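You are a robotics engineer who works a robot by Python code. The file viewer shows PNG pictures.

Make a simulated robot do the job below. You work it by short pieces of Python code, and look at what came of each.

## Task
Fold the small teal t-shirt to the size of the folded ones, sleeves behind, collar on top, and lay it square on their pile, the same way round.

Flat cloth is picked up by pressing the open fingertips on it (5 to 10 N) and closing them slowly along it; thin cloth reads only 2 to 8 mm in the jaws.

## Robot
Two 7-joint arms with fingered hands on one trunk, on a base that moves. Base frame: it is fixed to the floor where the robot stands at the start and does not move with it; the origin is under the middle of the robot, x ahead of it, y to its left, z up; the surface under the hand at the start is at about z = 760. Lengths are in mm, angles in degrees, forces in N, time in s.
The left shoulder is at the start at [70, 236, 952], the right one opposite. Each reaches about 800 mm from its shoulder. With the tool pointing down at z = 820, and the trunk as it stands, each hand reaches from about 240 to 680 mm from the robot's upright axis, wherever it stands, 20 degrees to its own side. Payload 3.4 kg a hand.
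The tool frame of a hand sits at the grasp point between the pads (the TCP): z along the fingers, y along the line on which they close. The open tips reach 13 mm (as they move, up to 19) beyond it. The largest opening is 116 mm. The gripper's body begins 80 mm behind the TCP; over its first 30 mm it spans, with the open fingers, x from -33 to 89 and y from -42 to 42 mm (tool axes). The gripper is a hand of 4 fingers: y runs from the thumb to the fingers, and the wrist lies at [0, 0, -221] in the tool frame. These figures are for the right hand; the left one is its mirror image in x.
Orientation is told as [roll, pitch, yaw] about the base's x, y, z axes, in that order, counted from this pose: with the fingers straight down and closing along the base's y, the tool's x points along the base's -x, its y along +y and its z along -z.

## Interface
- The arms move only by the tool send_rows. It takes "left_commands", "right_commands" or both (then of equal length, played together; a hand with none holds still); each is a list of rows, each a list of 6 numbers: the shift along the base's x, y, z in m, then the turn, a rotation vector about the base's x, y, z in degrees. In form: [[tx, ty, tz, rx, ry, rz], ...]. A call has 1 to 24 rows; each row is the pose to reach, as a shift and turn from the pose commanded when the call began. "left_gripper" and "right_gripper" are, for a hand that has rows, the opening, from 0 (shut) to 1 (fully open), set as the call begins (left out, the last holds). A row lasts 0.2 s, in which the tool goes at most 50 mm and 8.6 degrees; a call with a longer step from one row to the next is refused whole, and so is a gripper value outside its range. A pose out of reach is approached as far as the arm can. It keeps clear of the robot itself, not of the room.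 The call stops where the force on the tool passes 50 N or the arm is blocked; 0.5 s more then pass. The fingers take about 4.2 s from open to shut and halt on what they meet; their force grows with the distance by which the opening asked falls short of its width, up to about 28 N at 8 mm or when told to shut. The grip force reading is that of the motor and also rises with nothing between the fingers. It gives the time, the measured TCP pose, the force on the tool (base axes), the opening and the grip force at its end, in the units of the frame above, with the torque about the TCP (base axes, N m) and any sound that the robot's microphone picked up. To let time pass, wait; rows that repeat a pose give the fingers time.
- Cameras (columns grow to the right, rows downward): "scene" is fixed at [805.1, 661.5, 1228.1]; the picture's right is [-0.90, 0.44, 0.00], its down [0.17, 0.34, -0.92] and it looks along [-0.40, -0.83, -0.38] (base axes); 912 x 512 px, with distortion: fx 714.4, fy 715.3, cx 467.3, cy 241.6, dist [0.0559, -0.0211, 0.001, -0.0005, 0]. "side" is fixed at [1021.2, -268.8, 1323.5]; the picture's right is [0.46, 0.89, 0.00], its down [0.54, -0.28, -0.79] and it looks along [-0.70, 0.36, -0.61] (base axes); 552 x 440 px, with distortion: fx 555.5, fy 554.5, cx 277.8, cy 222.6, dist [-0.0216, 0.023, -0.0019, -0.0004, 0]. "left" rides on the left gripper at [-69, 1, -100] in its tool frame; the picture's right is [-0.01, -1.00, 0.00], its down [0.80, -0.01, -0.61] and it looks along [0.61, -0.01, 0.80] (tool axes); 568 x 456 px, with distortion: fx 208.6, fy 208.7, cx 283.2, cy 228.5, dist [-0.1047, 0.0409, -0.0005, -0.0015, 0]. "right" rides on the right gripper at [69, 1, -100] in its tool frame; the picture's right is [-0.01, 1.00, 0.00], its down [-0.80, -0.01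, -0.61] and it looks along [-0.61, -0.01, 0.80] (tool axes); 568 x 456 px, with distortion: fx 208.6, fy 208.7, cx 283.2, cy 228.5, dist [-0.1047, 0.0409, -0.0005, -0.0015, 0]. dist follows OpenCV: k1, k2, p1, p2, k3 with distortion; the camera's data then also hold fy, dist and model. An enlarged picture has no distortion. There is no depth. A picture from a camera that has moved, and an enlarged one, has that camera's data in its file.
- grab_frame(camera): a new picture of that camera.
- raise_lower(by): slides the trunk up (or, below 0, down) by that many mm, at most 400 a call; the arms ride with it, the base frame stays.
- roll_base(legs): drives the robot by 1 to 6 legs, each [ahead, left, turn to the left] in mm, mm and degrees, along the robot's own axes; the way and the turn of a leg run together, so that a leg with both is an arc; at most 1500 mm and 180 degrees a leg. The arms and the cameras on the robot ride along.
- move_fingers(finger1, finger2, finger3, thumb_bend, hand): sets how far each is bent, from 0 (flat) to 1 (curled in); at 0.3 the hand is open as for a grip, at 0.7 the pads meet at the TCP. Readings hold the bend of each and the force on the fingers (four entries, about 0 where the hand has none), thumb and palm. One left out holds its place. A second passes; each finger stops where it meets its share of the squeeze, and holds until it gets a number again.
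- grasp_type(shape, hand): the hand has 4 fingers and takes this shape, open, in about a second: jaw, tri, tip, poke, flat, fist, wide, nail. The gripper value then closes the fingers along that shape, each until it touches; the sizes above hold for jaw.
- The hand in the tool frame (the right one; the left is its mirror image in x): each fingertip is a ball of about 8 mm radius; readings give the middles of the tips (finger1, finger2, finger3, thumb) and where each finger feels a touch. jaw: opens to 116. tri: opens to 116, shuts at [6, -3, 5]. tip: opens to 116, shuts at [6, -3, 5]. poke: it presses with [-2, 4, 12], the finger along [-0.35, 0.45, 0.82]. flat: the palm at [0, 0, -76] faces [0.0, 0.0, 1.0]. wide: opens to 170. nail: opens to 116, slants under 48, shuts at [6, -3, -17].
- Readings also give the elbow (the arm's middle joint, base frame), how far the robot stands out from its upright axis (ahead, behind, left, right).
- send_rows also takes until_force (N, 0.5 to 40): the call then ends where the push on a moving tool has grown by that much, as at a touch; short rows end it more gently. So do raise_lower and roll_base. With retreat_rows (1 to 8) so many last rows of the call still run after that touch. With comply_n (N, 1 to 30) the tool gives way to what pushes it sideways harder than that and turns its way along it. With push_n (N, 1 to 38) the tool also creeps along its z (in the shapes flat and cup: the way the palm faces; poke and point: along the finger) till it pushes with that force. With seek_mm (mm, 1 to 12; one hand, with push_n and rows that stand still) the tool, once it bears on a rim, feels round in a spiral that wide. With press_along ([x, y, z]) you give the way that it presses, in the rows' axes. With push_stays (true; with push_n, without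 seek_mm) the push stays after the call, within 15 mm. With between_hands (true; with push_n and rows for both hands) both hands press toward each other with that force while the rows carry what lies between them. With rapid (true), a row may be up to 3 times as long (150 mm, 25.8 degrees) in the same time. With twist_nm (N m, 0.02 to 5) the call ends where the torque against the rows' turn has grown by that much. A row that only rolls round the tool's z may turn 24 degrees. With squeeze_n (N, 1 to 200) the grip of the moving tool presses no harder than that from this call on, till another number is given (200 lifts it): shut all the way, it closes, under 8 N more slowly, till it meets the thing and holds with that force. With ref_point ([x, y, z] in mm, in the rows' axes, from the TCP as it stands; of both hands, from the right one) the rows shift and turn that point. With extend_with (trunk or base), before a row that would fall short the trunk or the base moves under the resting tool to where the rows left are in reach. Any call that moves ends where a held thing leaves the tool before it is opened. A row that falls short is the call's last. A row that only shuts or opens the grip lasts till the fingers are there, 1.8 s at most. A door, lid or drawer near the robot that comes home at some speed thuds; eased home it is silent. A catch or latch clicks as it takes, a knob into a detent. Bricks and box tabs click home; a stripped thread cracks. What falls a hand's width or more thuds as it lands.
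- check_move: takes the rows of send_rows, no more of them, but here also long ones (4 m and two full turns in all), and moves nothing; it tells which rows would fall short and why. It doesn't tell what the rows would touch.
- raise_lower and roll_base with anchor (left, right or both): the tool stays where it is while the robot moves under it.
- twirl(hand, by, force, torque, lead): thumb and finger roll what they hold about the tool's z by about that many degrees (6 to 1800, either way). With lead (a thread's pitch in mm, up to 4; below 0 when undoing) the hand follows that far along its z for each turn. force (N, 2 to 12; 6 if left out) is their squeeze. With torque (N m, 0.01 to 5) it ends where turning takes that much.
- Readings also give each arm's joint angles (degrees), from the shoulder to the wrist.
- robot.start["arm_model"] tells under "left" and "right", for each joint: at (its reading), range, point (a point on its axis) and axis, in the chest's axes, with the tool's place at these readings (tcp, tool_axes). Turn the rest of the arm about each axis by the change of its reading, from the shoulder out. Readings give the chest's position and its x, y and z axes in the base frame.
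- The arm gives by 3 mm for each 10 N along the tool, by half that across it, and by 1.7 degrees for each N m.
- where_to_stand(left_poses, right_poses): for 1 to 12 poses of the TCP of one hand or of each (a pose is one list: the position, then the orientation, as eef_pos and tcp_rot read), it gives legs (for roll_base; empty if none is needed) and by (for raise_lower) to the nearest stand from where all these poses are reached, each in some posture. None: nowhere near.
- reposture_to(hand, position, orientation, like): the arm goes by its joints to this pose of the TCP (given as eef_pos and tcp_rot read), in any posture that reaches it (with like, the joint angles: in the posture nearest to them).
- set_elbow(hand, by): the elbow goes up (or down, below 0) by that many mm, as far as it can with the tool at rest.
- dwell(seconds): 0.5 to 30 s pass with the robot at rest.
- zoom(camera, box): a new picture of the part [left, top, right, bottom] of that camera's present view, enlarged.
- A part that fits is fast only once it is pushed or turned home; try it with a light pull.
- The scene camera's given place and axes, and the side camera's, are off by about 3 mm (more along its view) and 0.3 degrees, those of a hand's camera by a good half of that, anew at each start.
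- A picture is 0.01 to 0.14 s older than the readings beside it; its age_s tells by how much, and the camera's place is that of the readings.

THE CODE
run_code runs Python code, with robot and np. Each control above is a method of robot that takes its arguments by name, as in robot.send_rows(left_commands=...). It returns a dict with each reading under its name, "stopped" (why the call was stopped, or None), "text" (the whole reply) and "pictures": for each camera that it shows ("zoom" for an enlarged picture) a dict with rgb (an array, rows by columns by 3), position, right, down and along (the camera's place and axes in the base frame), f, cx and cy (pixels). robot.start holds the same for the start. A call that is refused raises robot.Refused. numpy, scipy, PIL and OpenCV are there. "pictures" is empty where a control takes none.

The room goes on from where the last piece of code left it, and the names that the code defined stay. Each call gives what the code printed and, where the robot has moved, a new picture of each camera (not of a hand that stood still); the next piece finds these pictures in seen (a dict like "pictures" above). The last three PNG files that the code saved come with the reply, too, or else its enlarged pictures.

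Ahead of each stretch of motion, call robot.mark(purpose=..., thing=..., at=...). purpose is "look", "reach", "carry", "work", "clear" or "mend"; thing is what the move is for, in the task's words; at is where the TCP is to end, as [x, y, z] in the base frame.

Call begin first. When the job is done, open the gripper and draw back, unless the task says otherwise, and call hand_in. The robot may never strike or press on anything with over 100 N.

Request:
begin()

```text
The code runs in /workdir/runs/start0.
time: 0.0
left_eef_pos: [366.1, 188.2, 1007.6]
left_tcp_rot: [0.0, 0.0, 0.1]
left_contact_force: [0.0, 0.0, 0.0]
left_wrist_torque: [0.0, 0.0, 0.0]
left_width: 116.0
left_grip_force: 0.2
left_shape: jaw
left_bend: [0.3, 0.3, 0.3, 0.3]
left_finger forces: [0.0, 0.0, 0.0, 0.1, 0.1, 0.0]
left_fingertips: [[-19.8, 66.3, 4.6], [18.7, 66.0, 4.9], [18.8, -66.4, 5.9], [-19.0, -66.1, 4.7]]
left_joint angles: [155.8, 43.9, -117.5, 102.4, -42.4, 102.6, -37.5]
left_elbow: [170.0, 407.0, 1142.0]
right_eef_pos: [438.9, -134.1, 994.6]
right_tcp_rot: [0.0, 0.0, 0.0]
right_contact_force: [0.0, 0.0, 0.0]
right_wrist_torque: [0.0, 0.0, 0.0]
right_width: 116.0
right_grip_force: 0.0
right_shape: jaw
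right_bend: [0.3, 0.3, 0.3, 0.3]
right_finger forces: [0.0, 0.0, 0.0, 0.0, 0.1, 0.1]
right_fingertips: [[18.9, 65.9, 4.5], [-19.2, 65.8, 5.2], [-18.0, -66.2, 4.6], [19.3, -65.5, 4.4]]
right_joint angles: [146.6, 27.8, -119.1, 85.4, -42.7, 97.5, 137.6]
right_elbow: [221.0, -342.0, 1156.0]
trunk travel left (down, up): [-459.0, 481.0]
robot x, y, heading: [-0.6, -2.0, 0.0]
stands out: [490.0, 260.0, 480.0, 420.0]
chest position: [2.2, 0.3, 951.8]
chest axes: [[1.0, 0.0, -0.0023], [0.0, 1.0, -0.0003], [0.0023, 0.0003, 1.0]]
at 0 s; pictures: scene, right, left, side
```

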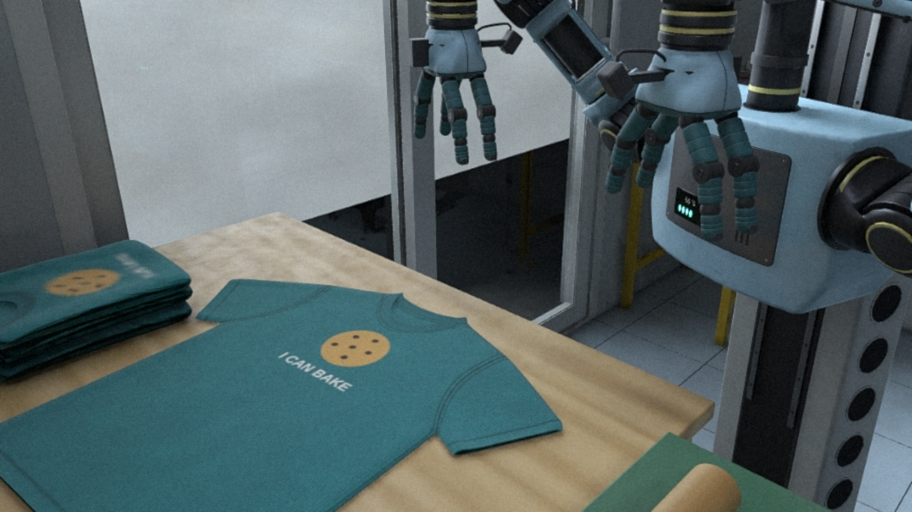

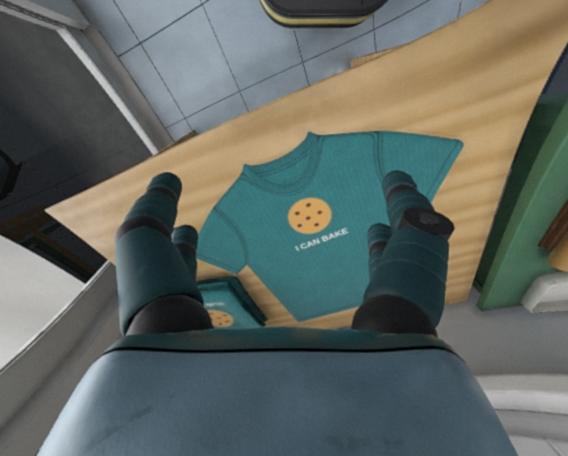

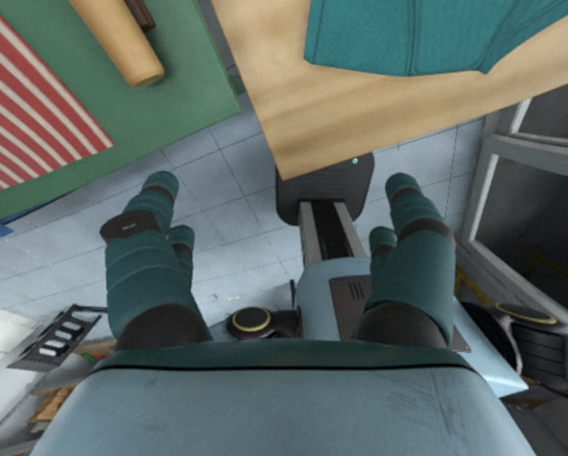

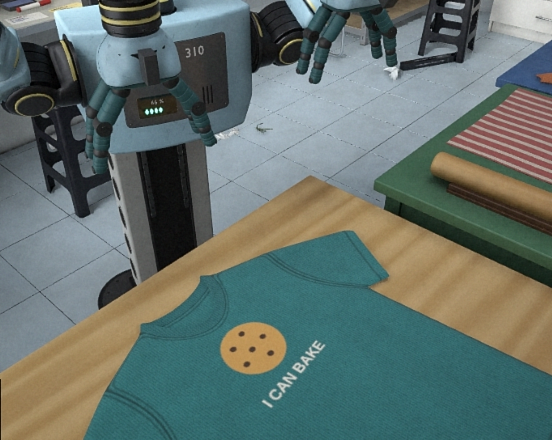

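```python
import numpy as np, cv2, json
from PIL import Image
st=robot.start
print(st.keys())
for k,p in st['pictures'].items():
    print(k,{a:(b if a!='rgb' else b.shape) for a,b in p.items()})
print(st['arm_model'])
for k,p in st['pictures'].items():
    Image.fromarray(p['rgb']).save(f'start_{k}.png')
z=robot.zoom(camera='scene',box=[0,210,240,400])
print({a:(b if a!='rgb' else b.shape) for a,b in z['pictures']['zoom'].items()})
Image.fromarray(z['pictures']['zoom']['rgb']).save('z1.png')
z2=robot.zoom(camera='right',box=[150,230,330,370])
Image.fromarray(z2['pictures']['zoom']['rgb']).save('z2.png')
z3=robot.zoom(camera='right',box=[160,90,500,360])
Image.fromarray(z3['pictures']['zoom']['rgb']).save('z3.png')
```

```text
dict_keys(['stopped', 'text', 'time', 'left_eef_pos', 'left_tcp_rot', 'left_contact_force', 'left_wrist_torque', 'left_width', 'left_grip_force', 'left_shape', 'left_bend', 'left_finger forces', 'left_fingertips', 'left_joint angles', 'left_elbow', 'right_eef_pos', 'right_tcp_rot', 'right_contact_force', 'right_wrist_torque', 'right_width', 'right_grip_force', 'right_shape', 'right_bend', 'right_finger forces', 'right_fingertips', 'right_joint angles', 'right_elbow', 'trunk travel left (down, up)', 'robot x, y, heading', 'stands out', 'chest position', 'chest axes', 'pictures', 'arm_model'])
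scene {'position': array([ 805.1,  661.5, 1228.1]), 'right': array([-0.8993,  0.4373,  0.    ]), 'down': array([ 0.1676,  0.3448, -0.9236]), 'along': array([-0.4039, -0.8306, -0.3834]), 'f': 714.4, 'cx': 467.3, 'cy': 241.6, 'fy': 715.3, 'dist': array([ 0.0559, -0.0211,  0.001 , -0.0005,  0.    ]), 'model': 'radial', 'age_s': 0.128, 'rgb': (512, 912, 3)}
right {'position': array([ 370.6, -134. , 1094.9]), 'right': array([9.1e-03, 1.0e+00, 4.0e-04]), 'down': array([ 0.7948, -0.0075,  0.6067]), 'along': array([ 0.6067, -0.0051, -0.7949]), 'f': 208.6, 'cx': 283.2, 'cy': 228.5, 'fy': 208.7, 'dist': array([-0.1047,  0.0409, -0.0005, -0.0015,  0.    ]), 'model': 'radial', 'age_s': 0.13, 'rgb': (456, 568, 3)}
left {'position': array([ 435.2,  188.6, 1108.3]), 'right': array([ 9.300e-03, -9.999e-01, -1.000e-04]), 'down': array([-0.7953, -0.0075,  0.6063]), 'along': array([-0.6062, -0.0056, -0.7953]), 'f': 208.6, 'cx': 283.2, 'cy': 228.5, 'fy': 208.7, 'dist': array([-0.1047,  0.0409, -0.0005, -0.0015,  0.    ]), 'model': 'radial', 'age_s': 0.116, 'rgb': (456, 568, 3)}
side {'position': array([1021.2, -268.8, 1323.5]), 'right': array([0.4603, 0.8878, 0.    ]), 'down': array([ 0.5447, -0.2824, -0.7896]), 'along': array([-0.701 ,  0.3634, -0.6136]), 'f': 555.5, 'cx': 277.8, 'cy': 222.6, 'fy': 554.5, 'dist': array([-0.0216,  0.023 , -0.0019, -0.0004,  0.    ]), 'model': 'radial', 'age_s': 0.102, 'rgb': (440, 552, 3)}
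{'left': {'at': [155.75, 43.86, -117.53, 102.42, -42.39, 102.63, -37.49], 'range': [[-66.0, 170.0], [-23.0, 147.0], [-147.0, 147.0], [2.0, 144.0], [-164.0, 164.0], [-115.0, 115.0], [-172.0, 172.0]], 'point': [[67.9, 168.9, 0.3], [67.9, 235.8, 0.3], [92.0, 292.7, 54.3], [167.7, 407.0, 191.0], [237.8, 347.3, 233.2], [360.3, 187.7, 279.0], [360.6, 187.7, 224.0]], 'axis': [[0.0, -1.0, -0.0003], [-0.9127, -0.0001, 0.4086], [-0.2946, -0.6928, -0.6583], [0.6785, 0.3334, -0.6546], [-0.5938, 0.7735, -0.2215], [0.7927, 0.6096, 0.0038], [-0.0049, 0.0001, 1.0]], 'slides': [False, False, False, False, False, False, False], 'tcp': [361.4, 187.6, 57.5], 'tool_axes': [[-1.0, -0.0012, -0.0049], [-0.0012, 1.0, -0.0001], [0.0049, -0.0001, -1.0]]}, 'right': {'at': [146.59, 27.84, -119.06, 85.39, -42.66, 97.53, 137.62], 'range': [[-66.0, 170.0], [-23.0, 147.0], [-147.0, 147.0], [2.0, 144.0], [-164.0, 164.0], [-115.0, 115.0], [-172.0, 172.0]], 'point': [[67.9, -169.5, 0.2], [67.9, -236.4, 0.2], [107.7, -274.7, 60.8], [218.6, -342.0, 204.5], [295.8, -285.9, 238.5], [433.5, -134.7, 266.1], [433.7, -134.7, 211.1]], 'axis': [[0.0, -1.0, -0.0003], [0.836, 0.0002, -0.5487], [0.4852, -0.4672, 0.7391], [-0.6063, 0.4293, 0.6694], [0.667, 0.7329, 0.1341], [-0.7393, 0.6733, -0.0029], [0.0042, 0.0003, -1.0]], 'slides': [False, False, False, False, False, False, False], 'tcp': [434.4, -134.6, 44.7], 'tool_axes': [[-1.0, -0.0009, -0.0042], [-0.0009, 1.0, 0.0003], [0.0042, 0.0003, -1.0]]}}
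{'position': array([ 805.1,  661.5, 1228.1]), 'right': array([-0.8993,  0.4373,  0.    ]), 'down': array([ 0.1676,  0.3448, -0.9236]), 'along': array([-0.4039, -0.8306, -0.3834]), 'f': 1950.4, 'cx': 1310.3, 'cy': 85.7, 'age_s': 0.128, 'rgb': (514, 912, 3)}
at 0 s; pictures: z1.png, z2.png, z3.png
```

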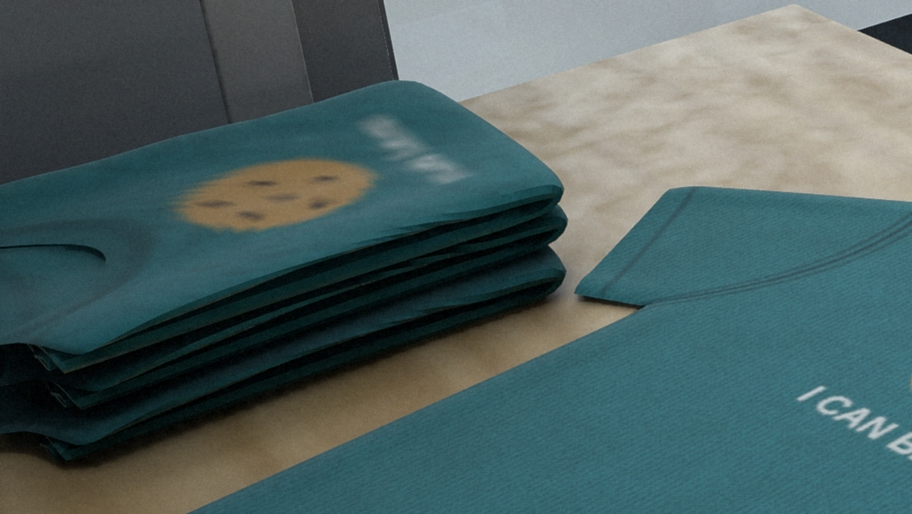

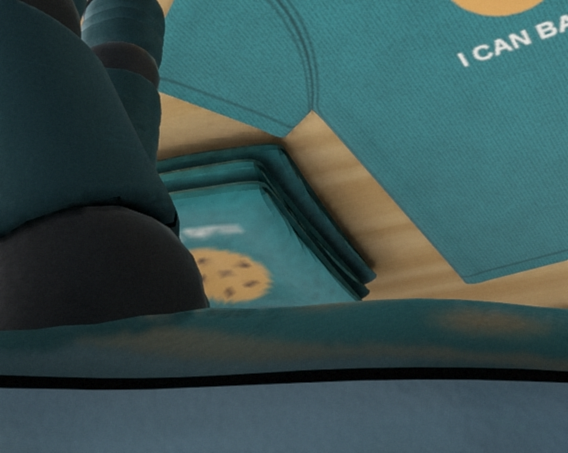

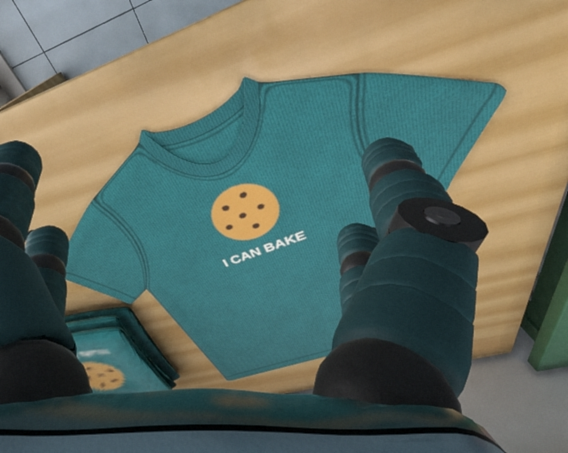

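```python
def proj(p,P):
    P=np.asarray(P,float); d=P-p['position']
    x=d@p['right']; y=d@p['down']; z=d@p['along']
    x=x/z; y=y/z
    if 'dist' in p and p['dist'] is not None:
        k1,k2,p1,p2,k3=p['dist']; r2=x*x+y*y
        rad=1+k1*r2+k2*r2*r2+k3*r2**3
        xd=x*rad+2*p1*x*y+p2*(r2+2*x*x); yd=y*rad+p1*(r2+2*y*y)+2*p2*x*y
    else: xd,yd=x,y
    u=p['f']*xd+p['cx']; v=p.get('fy',p['f'])*yd+p['cy']
    u=np.where(z>1,u,-1e4)
    return np.stack([u,v],-1)
def ray(p,uv):
    K=np.array([[p['f'],0,p['cx']],[0,p.get('fy',p['f']),p['cy']],[0,0,1]],float)
    if 'dist' in p and p['dist'] is not None:
        n=cv2.undistortPointsIter(np.array([[uv]],float),K,np.array(p['dist'],float),None,None,(3,100,1e-9))[0,0]
    else: n=[(uv[0]-p['cx'])/p['f'],(uv[1]-p['cy'])/p['f']]
    d=p['right']*n[0]+p['down']*n[1]+p['along']; return d/np.linalg.norm(d)
def hit(p,uv,z=760):
    d=ray(p,uv); return p['position']+d*(z-p['position'][2])/d[2]
def tri(obs):
    A=np.zeros((3,3));b=np.zeros(3)
    for p,uv in obs:
        d=ray(p,uv);M=np.eye(3)-np.outer(d,d);A+=M;b+=M@p['position']
    X=np.linalg.solve(A,b)
    return X,[np.round(proj(p,X)-uv,1) for p,uv in obs]
def ortho(p,z=760,xr=(200,1100),yr=(-700,400),s=1.0,grid=True):
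    xs=np.arange(xr[1],xr[0],-1/s); ys=np.arange(yr[1],yr[0],-1/s)
    X,Y=np.meshgrid(xs,ys,indexing='ij')
    uv=proj(p,np.stack([X,Y,np.full_like(X,z)],-1)).astype(np.float32)
    im=cv2.remap(p['rgb'],uv[...,0],uv[...,1],cv2.INTER_CUBIC)
    if grid:
        for x in range(int(np.ceil(xr[0]/100)*100),xr[1],100):
            r=int((xr[1]-x)*s); cv2.line(im,(0,r),(im.shape[1],r),(255,255,0),1); cv2.putText(im,str(x),(2,r-2),0,0.4,(255,0,0),1)
        for y in range(int(np.ceil(yr[0]/100)*100),yr[1],100):
            c=int((yr[1]-y)*s); cv2.line(im,(c,0),(c,im.shape[0]),(255,255,0),1); cv2.putText(im,str(y),(c+2,12),0,0.4,(255,0,0),1)
    return im
S0=st['pictures']
for k in ['scene','right','side']:
    Image.fromarray(ortho(S0[k])).save(f'o_{k}.png')
```

```text
at 0 s; pictures: o_scene.png, o_right.png, o_side.png
```

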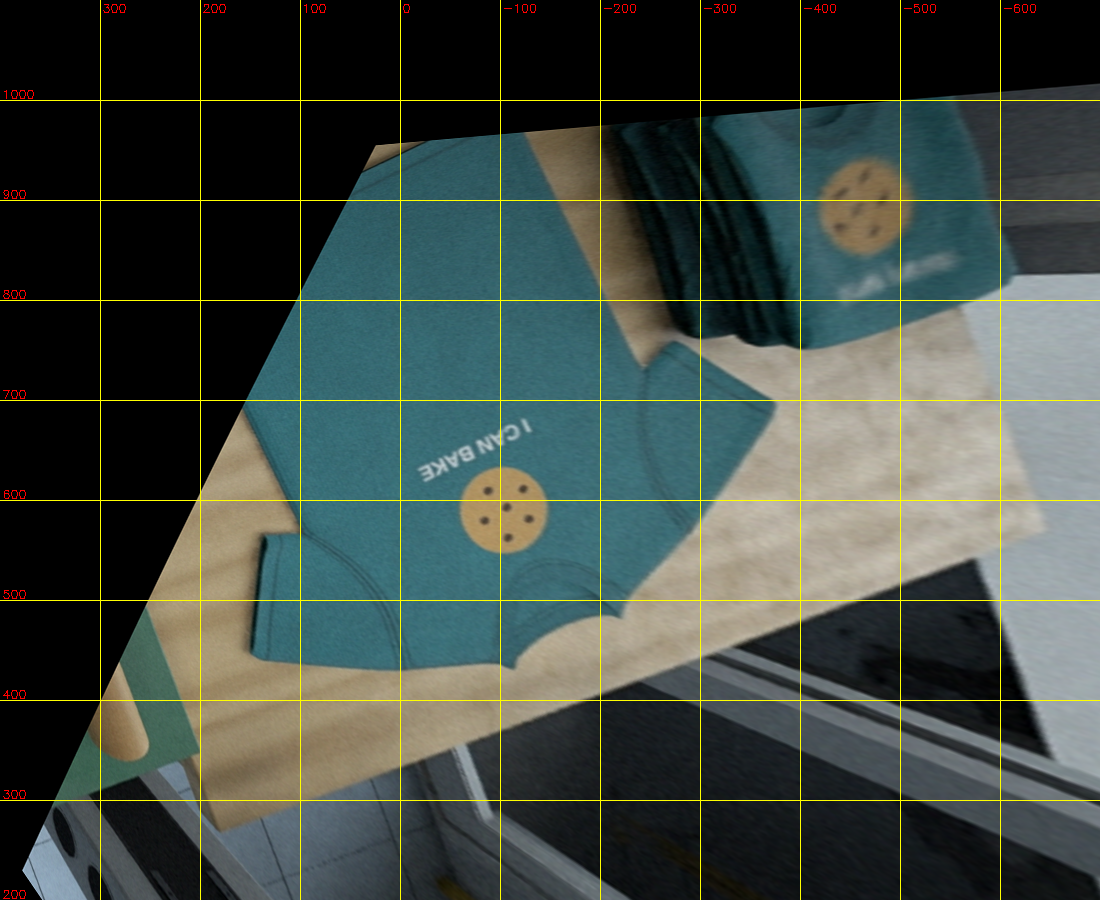

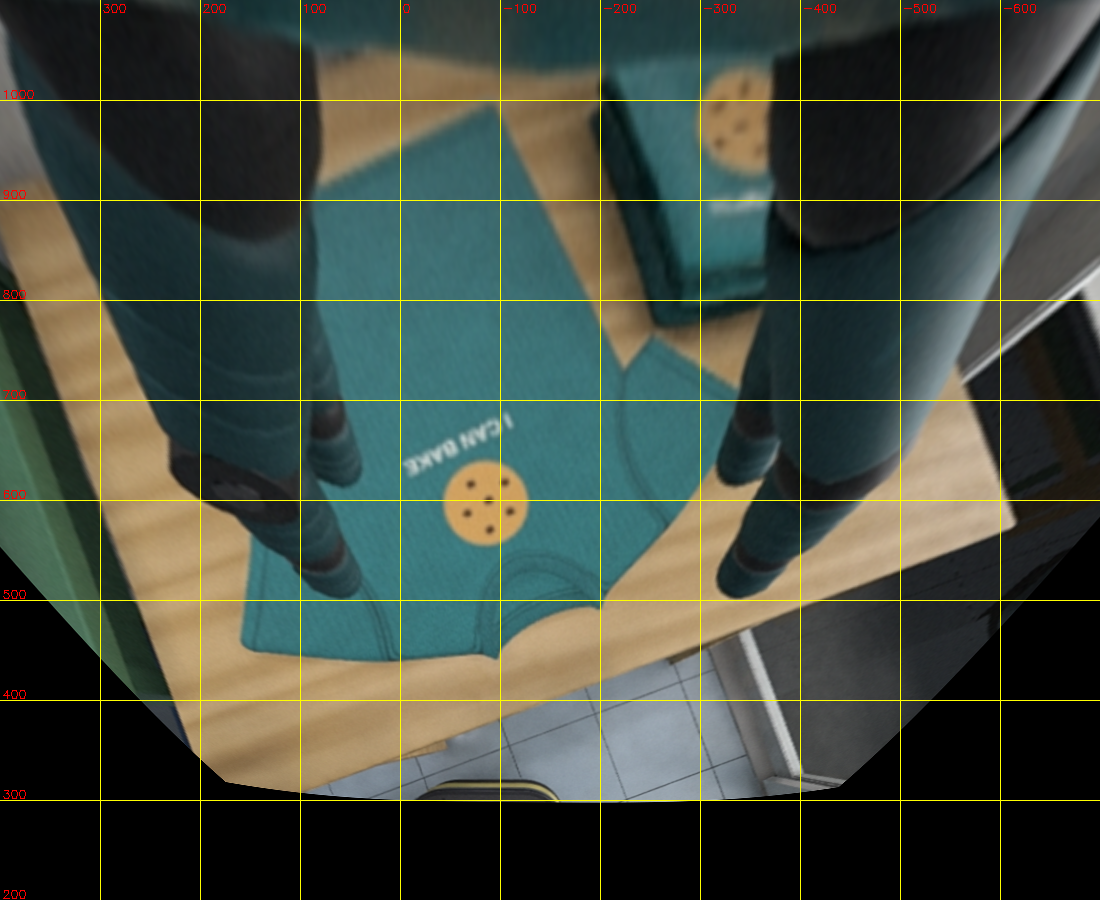

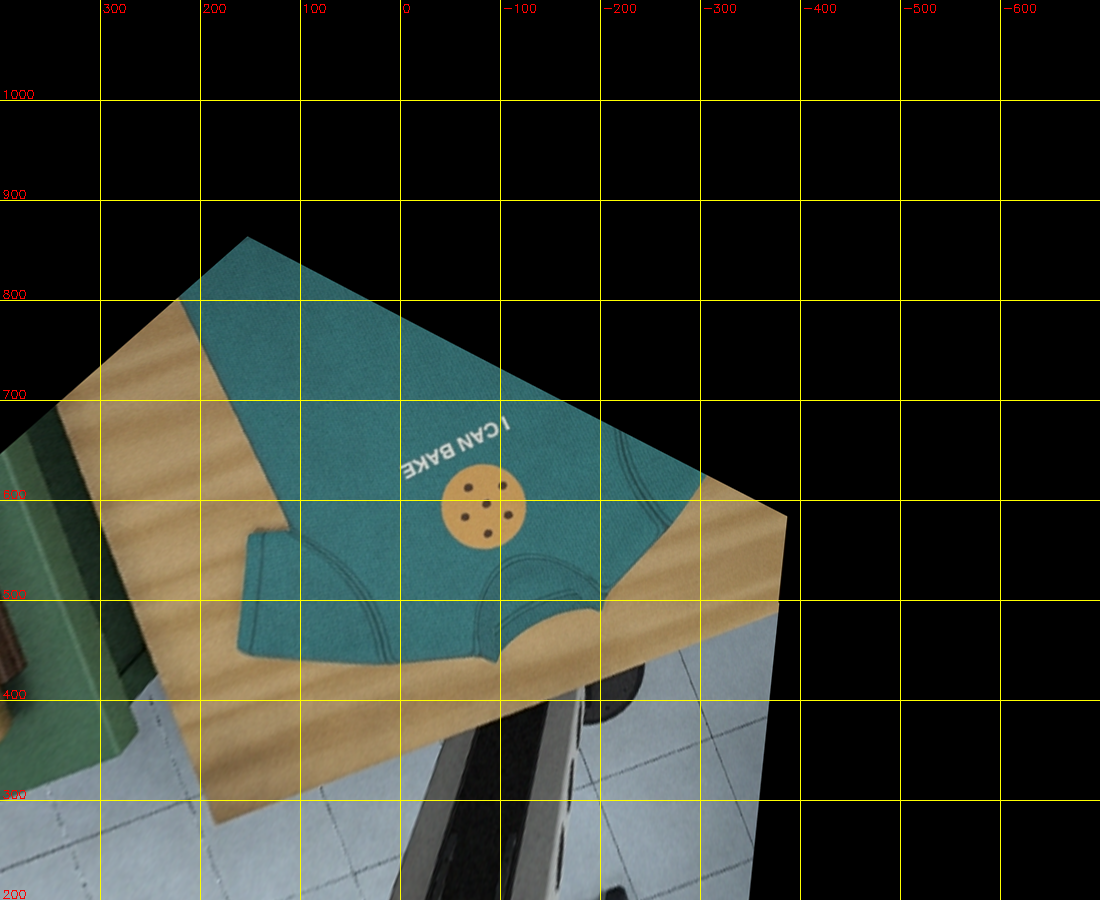

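```python
import os
print(os.cpu_count())
Z={}
def zoom(cam,box,name):
    p=robot.zoom(camera=cam,box=box)['pictures']['zoom']; Z[name]=p; Image.fromarray(p['rgb']).save(name+'.png'); return p
zoom('left',[220,110,440,300],'l_base')
zoom('scene',[180,260,580,485],'s_shirt')
zoom('side',[80,170,410,433],'d_shirt')
try:
    import numba; print('numba')
except Exception as e: print(e)
import shutil; print(shutil.which('gcc'),shutil.which('cc'))
```

```text
2
No module named 'numba'
None None
at 0 s; pictures: l_base.png, s_shirt.png, d_shirt.png
```

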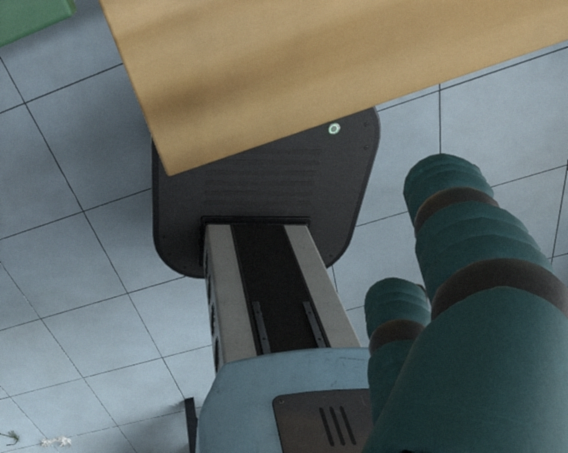

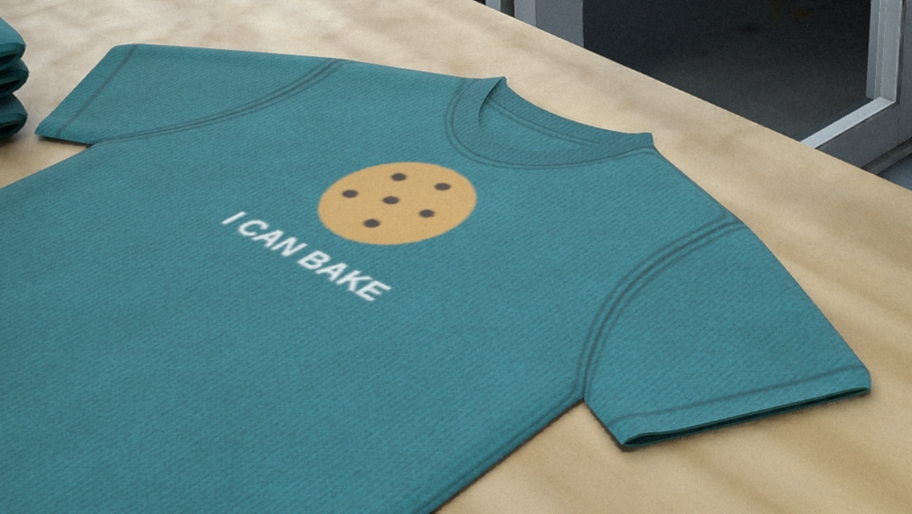

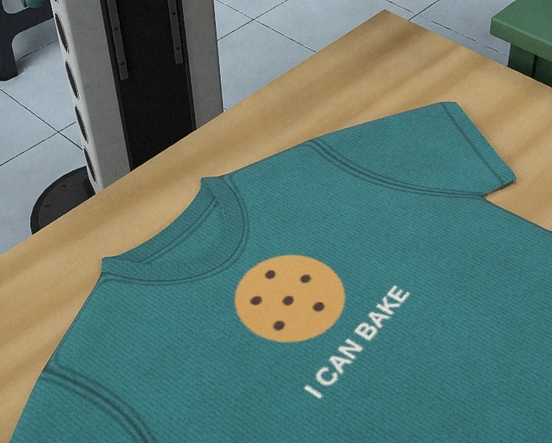

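```python
Z['z1']=z['pictures']['zoom'];Z['z2']=z2['pictures']['zoom'];Z['z3']=z3['pictures']['zoom']
np.set_printoptions(precision=1,suppress=True)
pts={'chip':[('s_shirt',(391,200)),('d_shirt',(288,300.5)),('z3',(242,215.5))],
'hpsL':[('s_shirt',(651,134)),('d_shirt',(202,178)),('z3',(245,78))],
'hpsR':[('s_shirt',(504,77)),('d_shirt',(103,258)),('z3',(142,130))],
'slvLtop':[('s_shirt',(870,385)),('d_shirt',(455,103)),('z3',(506,88))],
'slvLbot':[('s_shirt',(623,444)),('d_shirt',(516,180))],
'pitL':[('s_shirt',(585,399)),('d_shirt',(485,196))],
'pitR':[('s_shirt',(93,144)),('z2',(314,110))],
'slvRbot':[('s_shirt',(36,132)),('z2',(285,137))],
'pilechip':[('z1',(283,197)),('z2',(226,275))],
}
for k,o in pts.items():
    X,r=tri([(Z[n],uv) for n,uv in o]); print(k,X,r)
    if len(o)==3:
        print('   side+right',tri([(Z[n],uv) for n,uv in o[1:]]))
print('corner',tri([(S0['scene'],(714,403)),(Z['d_shirt'],(386,10)),(Z['l_base'],(168,176))]))
print('corner',tri([(Z['d_shirt'],(386,10)),(Z['l_base'],(168,176))]))
print('cornerR',tri([(Z['z1'],(795,4)),(S0['right'],(46,208))]))
for zz in (100,150,200,250):
    print(zz,[hit(Z['l_base'],uv,zz) for uv in [(153,200),(379,130),(205,222),(308,222),(200,277),(330,265)]])
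```

```text
chip [598.6 -88.7 766.7] [array([-1.7,  5.8]), array([-2.8, -3.5]), array([-0.1,  1.2])]
   side+right (array([599.6, -87.6, 762.8]), [array([-0.7,  0.3]), array([0.5, 0.1])])
hpsL [440.9 -96.1 766.2] [array([-4. ,  4.7]), array([-0.9, -3.8]), array([-0.4, -0.4])]
   side+right (array([442. , -95.6, 762.6]), [array([ 0.4, -0.1]), array([-0.4, -0.1])])
hpsR [ 490.9 -199.7  766.3] [array([-1.8,  6. ]), array([-0.9, -4.7]), array([-1.5,  1.2])]
   side+right (array([ 491.4, -199.4,  761.2]), [array([ 0.6, -0. ]), array([-0.4, -0.1])])
slvLtop [453.6 157.2 764.7] [array([-4.2,  7.7]), array([-3.6, -2.3]), array([2.3, 0.9])]
   side+right (array([454.1, 160.5, 759.8]), [array([-0.9,  1. ]), array([1.7, 0.1])])
slvLbot [570.8 145.5 766.5] [array([-4.5,  5.1]), array([-1.7, -2.8])]
pitL [573.6 110.5 766.1] [array([-5.3,  5.9]), array([-2.1, -3.5])]
pitR [ 730.3 -221.3  767.8] [array([4.3, 4. ]), array([-1.9,  3.9])]
slvRbot [ 758.4 -247.2  769.9] [array([3.5, 3.5]), array([-1.6,  3.3])]
pilechip [ 877.7 -306.   819.6] [array([4. , 5.8]), array([-1.8,  3.9])]
corner (array([276.9, 186.9, 761.6]), [array([-1.7,  2.7]), array([ 0.2, -2.4]), array([1.4, 1.4])])
corner (array([275.9, 187.8, 757.4]), [array([0.3, 0.2]), array([0.3, 0.3])])
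cornerR (array([ 572.7, -607.6,  766.7]), [array([5.9, 7.5]), array([-2.7,  2.6])])
100 [array([-83.4, 222.4, 100. ]), array([  89.8, -271.2,  100. ]), array([-142.5,   94.5,  100. ]), array([-140.1, -160.2,  100. ]), array([-311.9,   98.5,  100. ]), array([-269.2, -243. ,  100. ])]
150 [array([-57.7, 220.7, 150. ]), array([ 106.9, -248.4,  150. ]), array([-113.8,   99.2,  150. ]), array([-111.6, -142.9,  150. ]), array([-274.9,  102.9,  150. ]), array([-234.3, -221.6,  150. ])]
200 [array([-32., 219., 200.]), array([ 124. , -225.6,  200. ]), array([-85.2, 103.8, 200. ]), array([ -83.1, -125.6,  200. ]), array([-237.8,  107.4,  200. ]), array([-199.4, -200.2,  200. ])]
250 [array([ -6.3, 217.4, 250. ]), array([ 141.2, -202.8,  250. ]), array([-56.6, 108.5, 250. ]), array([ -54.5, -108.3,  250. ]), array([-200.8,  111.9,  250. ]), array([-164.4, -178.8,  250. ])]
at 0 s; pictures: none, as the robot has not moved
```

```python
from scipy.optimize import least_squares
from scipy.spatial.transform import Rotation as R
obs=[]
for k in ['chip','hpsL','hpsR','slvLtop']:
    o=pts[k]; X,_=tri([(Z[n],uv) for n,uv in o[1:]]); 
    X=(hit(Z[o[1][0]],o[1][1],763)+hit(Z[o[2][0]],o[2][1],763))/2
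    obs.append((Z['s_shirt'],o[0][1],X))
for k in ['slvLbot','pitL','pitR','slvRbot']:
    o=pts[k]; obs.append((Z['s_shirt'],o[0][1],hit(Z[o[1][0]],o[1][1],763)))
obs.append((S0['scene'],(714,403),hit(Z['l_base'],(168,176),759)))
obs.append((Z['z1'],(795,4),hit(S0['right'],(46,208),759)))
def adj(p,x):
    q=dict(p); Rm=R.from_rotvec(np.radians(x[:3])).as_matrix()
    for a in ['right','down','along']: q[a]=Rm@p[a]
    q['position']=p['position']+x[3:]; return q
def res(x):
    r=[(proj(adj(p,x),X)-uv)/p['f']*714/0.7 for p,uv,X in obs]
    return np.concatenate(r+[x[:3]/0.3,x[3:]/3])
sol=least_squares(res,np.zeros(6)); SCX=sol.x; print(np.round(SCX,3).tolist(),res(SCX))
def sc(p): return adj(p,SCX)
print(tri([(sc(Z['z1']),(283,197)),(Z['z2'],(226,275))]))
c0=hit(Z['l_base'],(168,176),759); c1=hit(S0['right'],(46,208),759); print(c0,c1)
TH=np.arctan2(c1[0]-c0[0],-(c1[1]-c0[1])); print(np.degrees(TH))
U=np.array([np.cos(TH),np.sin(TH),0]);V=np.array([-np.sin(TH),np.cos(TH),0]);O=np.array([c0[0],c0[1],0]);EZ=np.array([0,0,1.])
def T2B(u,v,z): return O+np.multiply.outer(u,U)+np.multiply.outer(v,V)+np.multiply.outer(z,EZ)
def B2T(P): P=np.asarray(P,float); return np.stack([(P-O)@U,(P-O)@V,P[...,2]],-1)
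def orthoT(p,z=762,ur=(-50,750),vr=(-900,50),s=1.0,g=100,marks=()):
    us=np.arange(ur[1],ur[0],-1/s); vs=np.arange(vr[1],vr[0],-1/s)
    A,B=np.meshgrid(us,vs,indexing='ij')
    uv=proj(p,T2B(A,B,np.full_like(A,z))).astype(np.float32)
    im=cv2.remap(p['rgb'],uv[...,0],uv[...,1],cv2.INTER_CUBIC); im0=im.copy()
    if g:
        for x in range(int(np.ceil(ur[0]/g)*g),ur[1],g):
            r=int((ur[1]-x)*s); cv2.line(im,(0,r),(im.shape[1],r),(255,255,0),1)
        for y in range(int(np.ceil(vr[0]/g)*g),vr[1],g):
            c=int((vr[1]-y)*s); cv2.line(im,(c,0),(c,im.shape[0]),(255,255,0),1)
        im=cv2.addWeighted(im,0.35,im0,0.65,0)
        for x in range(int(np.ceil(ur[0]/g)*g),ur[1],g): cv2.putText(im,str(x),(2,int((ur[1]-x)*s)-2),0,0.4,(255,0,0),1)
        for y in range(int(np.ceil(vr[0]/g)*g),vr[1],g): cv2.putText(im,str(y),(int((vr[1]-y)*s)+2,12),0,0.4,(255,0,0),1)
    for m in marks: cv2.circle(im,(int((vr[1]-m[1])*s),int((ur[1]-m[0])*s)),4,(255,0,255),1)
    return im
def save(im,n): Image.fromarray(im).save(n+'.png')
save(orthoT(sc(Z['z1']),816,(220,600),(-840,-500),2.5,50),'a')
save(np.hstack([orthoT(Z['z2'],816,(220,600),(-740,-500),2.5,50),orthoT(Z['z2'],762,(220,600),(-740,-500),2.5,50)]),'b')
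save(orthoT(S0['right'],762),'c')
```

```text
[0.413, 0.111, -0.295, 6.53, -4.347, -2.607] [-0.1  0.1 -2.3 -1.3 -1.2 -0.8 -0.4 -0.4  1.1  0.8 -1.6  0.7  2.7 -0.8
 -1.8  1.   0.6 -0.2  2.9  0.9  1.4  0.4 -1.   2.2 -1.4 -0.9]
(array([ 879.6, -305.8,  814.5]), [array([-0.5, -0.9]), array([ 0.3, -0.6])])
[277. 188. 759.] [ 571.4 -609.   759. ]
20.27470921365806
at 0 s; pictures: a.png, b.png, c.png
```

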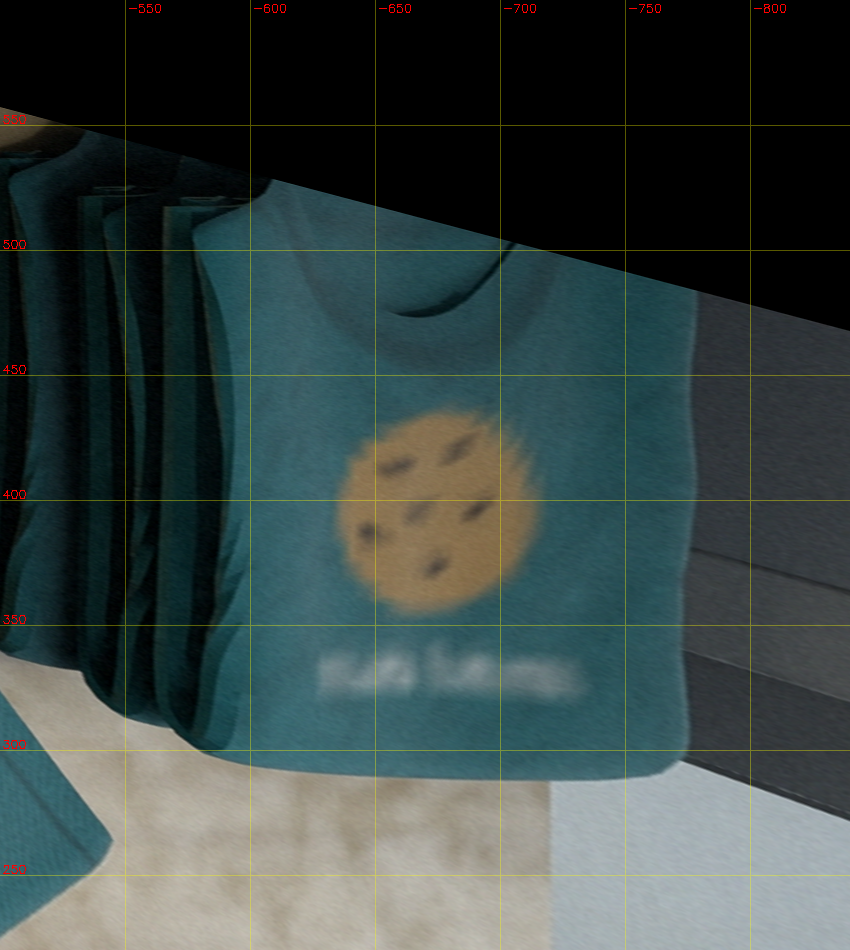

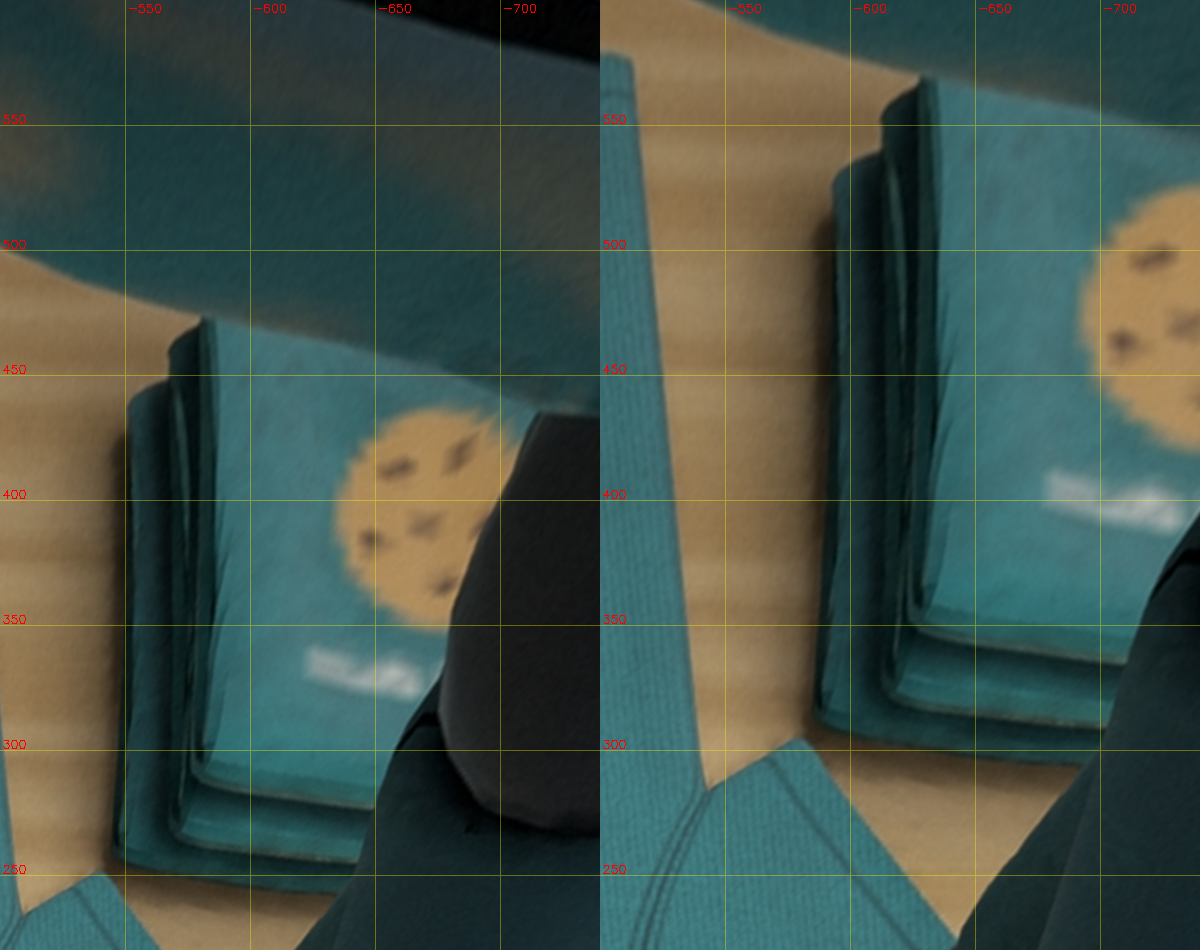

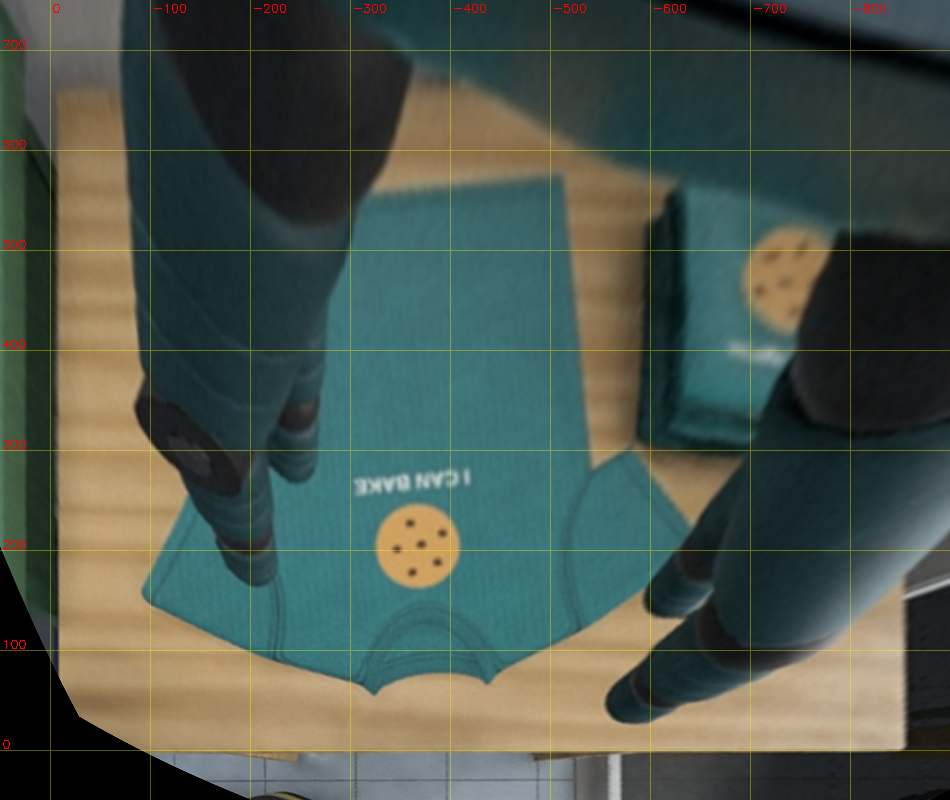

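```python
zoom('right',[240,0,440,100],'r_legL')
zoom('right',[120,90,260,190],'r_legR')
zoom('scene',[620,60,912,360],'s_chest')
```

```text
at 0 s; pictures: r_legL.png, r_legR.png, s_chest.png
```

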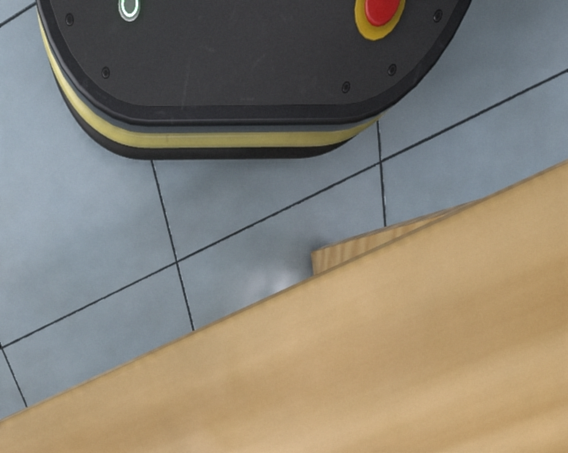

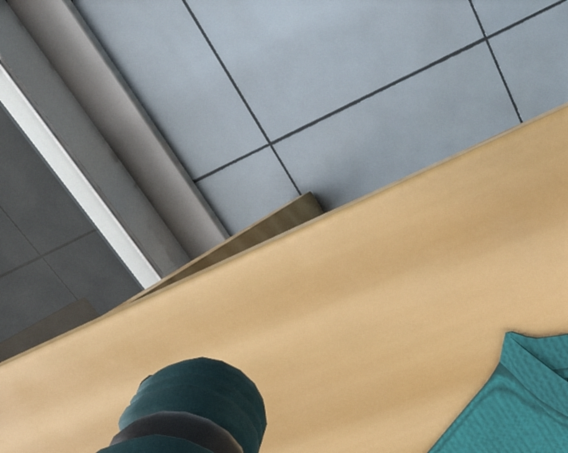

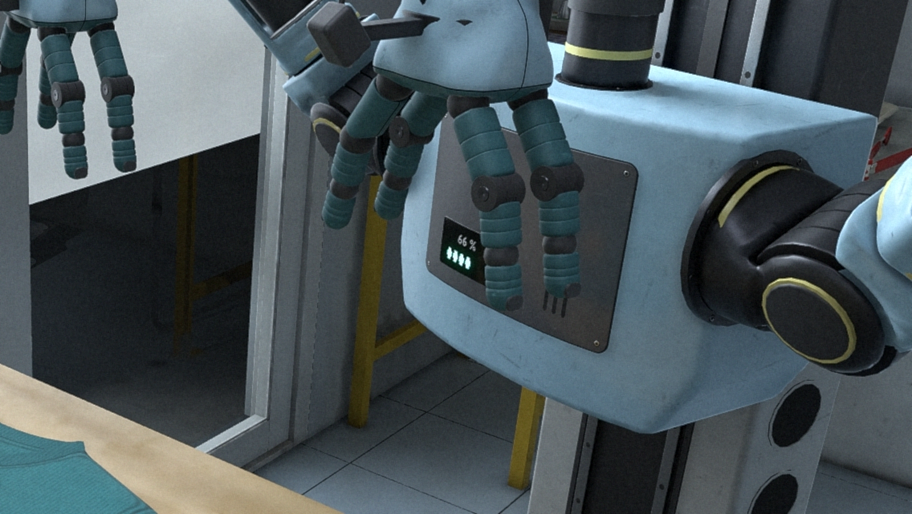

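```python
print('legL',B2T(hit(Z['r_legL'],(311,251),0)),'legR',B2T(hit(Z['r_legR'],(310,192),0)))
for zz in (30,200,250):
    print(zz,[hit(Z['r_legL'],uv,zz) for uv in [(140,158),(300,158),(150,122),(320,120),(470,5),(42,5),(70,90),(400,95)]])
zoom('side',[20,0,300,223],'d_chest')
for x in (120,150,180):
    out=[]
    for uv in [(627,172),(599,343),(433,268),(650,433),(405,305),(740,135)]:
        p=sc(Z['s_chest']);d=ray(p,uv);out.append(p['position']+d*(x-p['position'][0])/d[0])
    print(x,out)
```

```text
legL [ 17.6 -44.3   0. ] legR [  23.2 -822.9    0. ]
30 [array([ 212.4, -106.4,   30. ]), array([214.4, 110.7,  30. ]), array([179.1, -93.6,  30. ]), array([179.3, 130.5,  30. ]), array([ 85.2, 292.5,  30. ]), array([  80.6, -226.8,   30. ]), array([ 149.9, -197.3,   30. ]), array([158. , 229.3,  30. ])]
200 [array([ 237.7, -110.8,  200. ]), array([239.3,  71.6, 200. ]), array([ 209.6, -100. ,  200. ]), array([209.8,  88.2, 200. ]), array([130.8, 224.4, 200. ]), array([ 126.9, -212. ,  200. ]), array([ 185.1, -187.2,  200. ]), array([192. , 171.3, 200. ])]
250 [array([ 245.1, -112.1,  250. ]), array([246.7,  60.1, 250. ]), array([ 218.6, -101.9,  250. ]), array([218.8,  75.8, 250. ]), array([144.2, 204.4, 250. ]), array([ 140.5, -207.6,  250. ]), array([ 195.5, -184.3,  250. ]), array([201.9, 154.3, 250. ])]
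120 [array([120. ,  93.5, 988.1]), array([120. ,  96.2, 861.1]), array([120. , -80.5, 858.1]), array([120. , 151.4, 814.6]), array([ 120. , -109.2,  813.7]), array([ 120. ,  170.4, 1032.3])]
150 [array([150. , 117.9, 998.4]), array([150. , 120.5, 876.9]), array([150. , -48.5, 874. ]), array([150. , 173.3, 832.4]), array([150. , -76. , 831.5]), array([ 150. ,  191.5, 1040.7])]
180 [array([ 180. ,  142.4, 1008.7]), array([180. , 144.9, 892.7]), array([180. , -16.5, 890. ]), array([180. , 195.3, 850.2]), array([180. , -42.7, 849.4]), array([ 180. ,  212.7, 1049.1])]
at 0 s; pictures: d_chest.png
```

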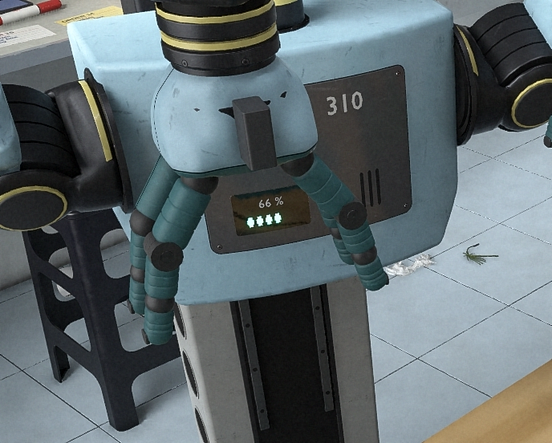

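```python
R0=np.diag([-1.,1,-1])
THd=np.degrees(TH)
def rot(ax,deg): return R.from_rotvec(np.asarray(ax,float)/np.linalg.norm(ax)*np.radians(deg)).as_matrix()
def toolR(yawT,tilt=0):
    "yaw in table frame = direction of the fold line; tilt about that line (+: fingers swing to the line's left)"
    return rot(EZ,yawT+THd)@rot([1,0,0],tilt)@R0
def rpy2R(r): return R.from_euler('xyz',r,degrees=True).as_matrix()@R0
def R2rpy(M): return R.from_matrix(M@R0.T).as_euler('xyz',degrees=True)
last=st
def pose(h,r=None):
    r=r or last; return np.array(r[h+'_eef_pos'],float),rpy2R(r[h+'_tcp_rot'])
def rows(h,poses,start=None):
    p0,M0=start or pose(h)
    return [list(map(float,np.r_[(p-p0)/1000,R.from_matrix(M@M0.T).as_rotvec(degrees=True)])) for p,M in poses]
def emu(P,stand,dz):
    "pose in the world as seen from stand (u,v,heading in table frame), mapped to the robot as it stands now"
    x,y,hd=last['robot x, y, heading']; Q=rot(EZ,hd-(stand[2]+THd)); c=T2B(stand[0],stand[1],0)
    return (Q@(P[0]-c)+np.array([x,y,-dz]),Q@P[1])
def chk(seq):
    L=[emu(l,s,dz) for l,r,s,dz in seq];Rr=[emu(r,s,dz) for l,r,s,dz in seq]
    o=robot.check_move(left_commands=rows('left',L),right_commands=rows('right',Rr)); print(o['text']); return o
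def pair(c,yaw,d,z,tilt=0):
    a=np.array([np.cos(np.radians(yaw)),np.sin(np.radians(yaw))]);c=np.array(c,float)
    l=c+a*d/2;r=c-a*d/2
    return (T2B(l[0],l[1],z),toolR(yaw,tilt)),(T2B(r[0],r[1],z),toolR(yaw,tilt))
A=(-160,-258,-25);B=(-140,-320,0);C=(-150,-530,-12)
seq=[(*pair((320,-258),5.5,392,850),A,0),(*pair((320,-258),5.5,392,775),A,0),(*pair((320,-258),5.5,392,850),A,0),
(*pair((320,-258),5.5,392,1070),A,220),(*pair((320,-290),35,392,1150),A,220),(*pair((340,-330),65,392,1150,-15),A,220),
(*pair((450,-290),90,392,1150,-25),B,220),(*pair((590,-290),90,392,1130,-40),B,220),(*pair((400,-290),90,392,950,-35),B,220),(*pair((230,-290),90,392,780,-20),B,220),
(*pair((230,-290),90,392,860,0),B,220),(*pair((394,-290),90,392,775,0),B,220),(*pair((220,-290),90,392,950,0),B,220),(*pair((370,-290),90,392,780,15),B,220),
(*pair((300,-290),90,392,860,0),B,220),(*pair((297,-290),0,130,860,0),B,220),(*pair((297,-290),0,130,775,0),B,220),(*pair((297,-290),0,130,1080,0),B,220),(*pair((297,-350),90,130,1080,0),B,220),
(*pair((550,-677),88,130,1060,-40),C,220),(*pair((315,-677),88,130,840,-25),C,220)]
for i in range(0,len(seq),1):
    pass
o=chk(seq[:10]); print(o.keys())
```

```text
every row is in reach
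left fingertips at the last pose, as now bent (base frame): [[308.0, 243.0, 533.0], [308.0, 205.0, 533.0], [432.0, 205.0, 578.0], [432.0, 243.0, 578.0]]
right fingertips at the last pose, as now bent (base frame): [[308.0, -187.0, 533.0], [308.0, -149.0, 533.0], [432.0, -149.0, 578.0], [432.0, -187.0, 578.0]]
dict_keys(['stopped', 'text', 'every row is in reach', 'left fingertips at the last pose, as now bent (base frame)', 'right fingertips at the last pose, as now bent (base frame)', 'pictures'])
at 0 s; pictures: scene, side
```

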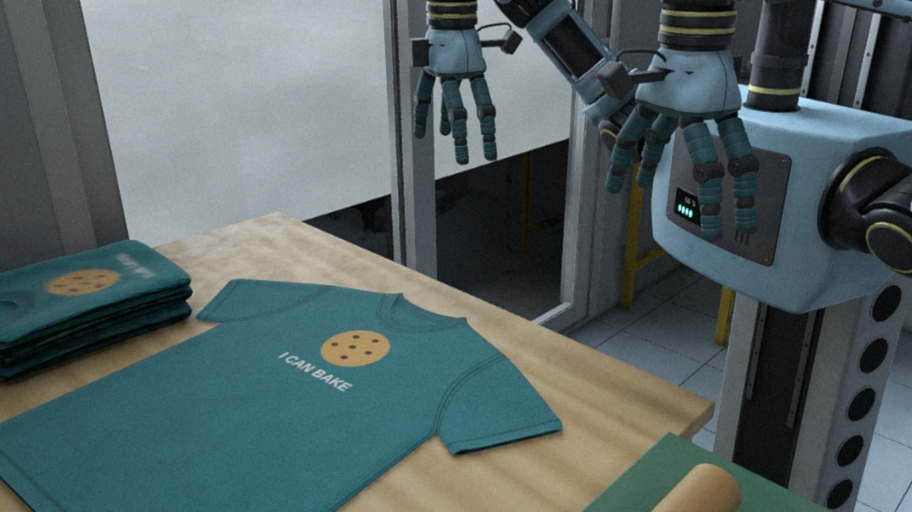

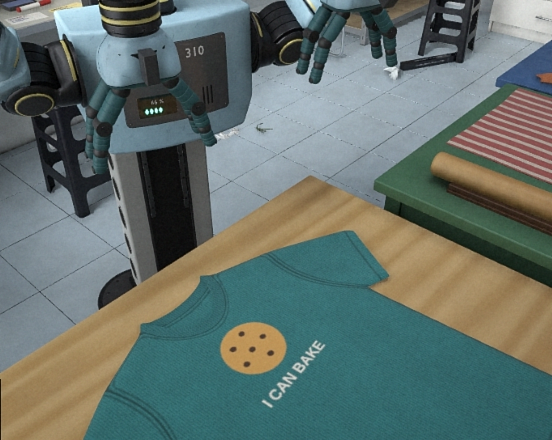

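```python
o=chk(seq[10:])
```

```text
every row is in reach
left fingertips at the last pose, as now bent (base frame): [[412.0, 23.0, 588.0], [419.0, -14.0, 588.0], [537.0, 7.0, 644.0], [530.0, 44.0, 644.0]]
right fingertips at the last pose, as now bent (base frame): [[442.0, -142.0, 588.0], [435.0, -105.0, 588.0], [553.0, -84.0, 644.0], [559.0, -121.0, 644.0]]
at 0 s; pictures: scene, side
```

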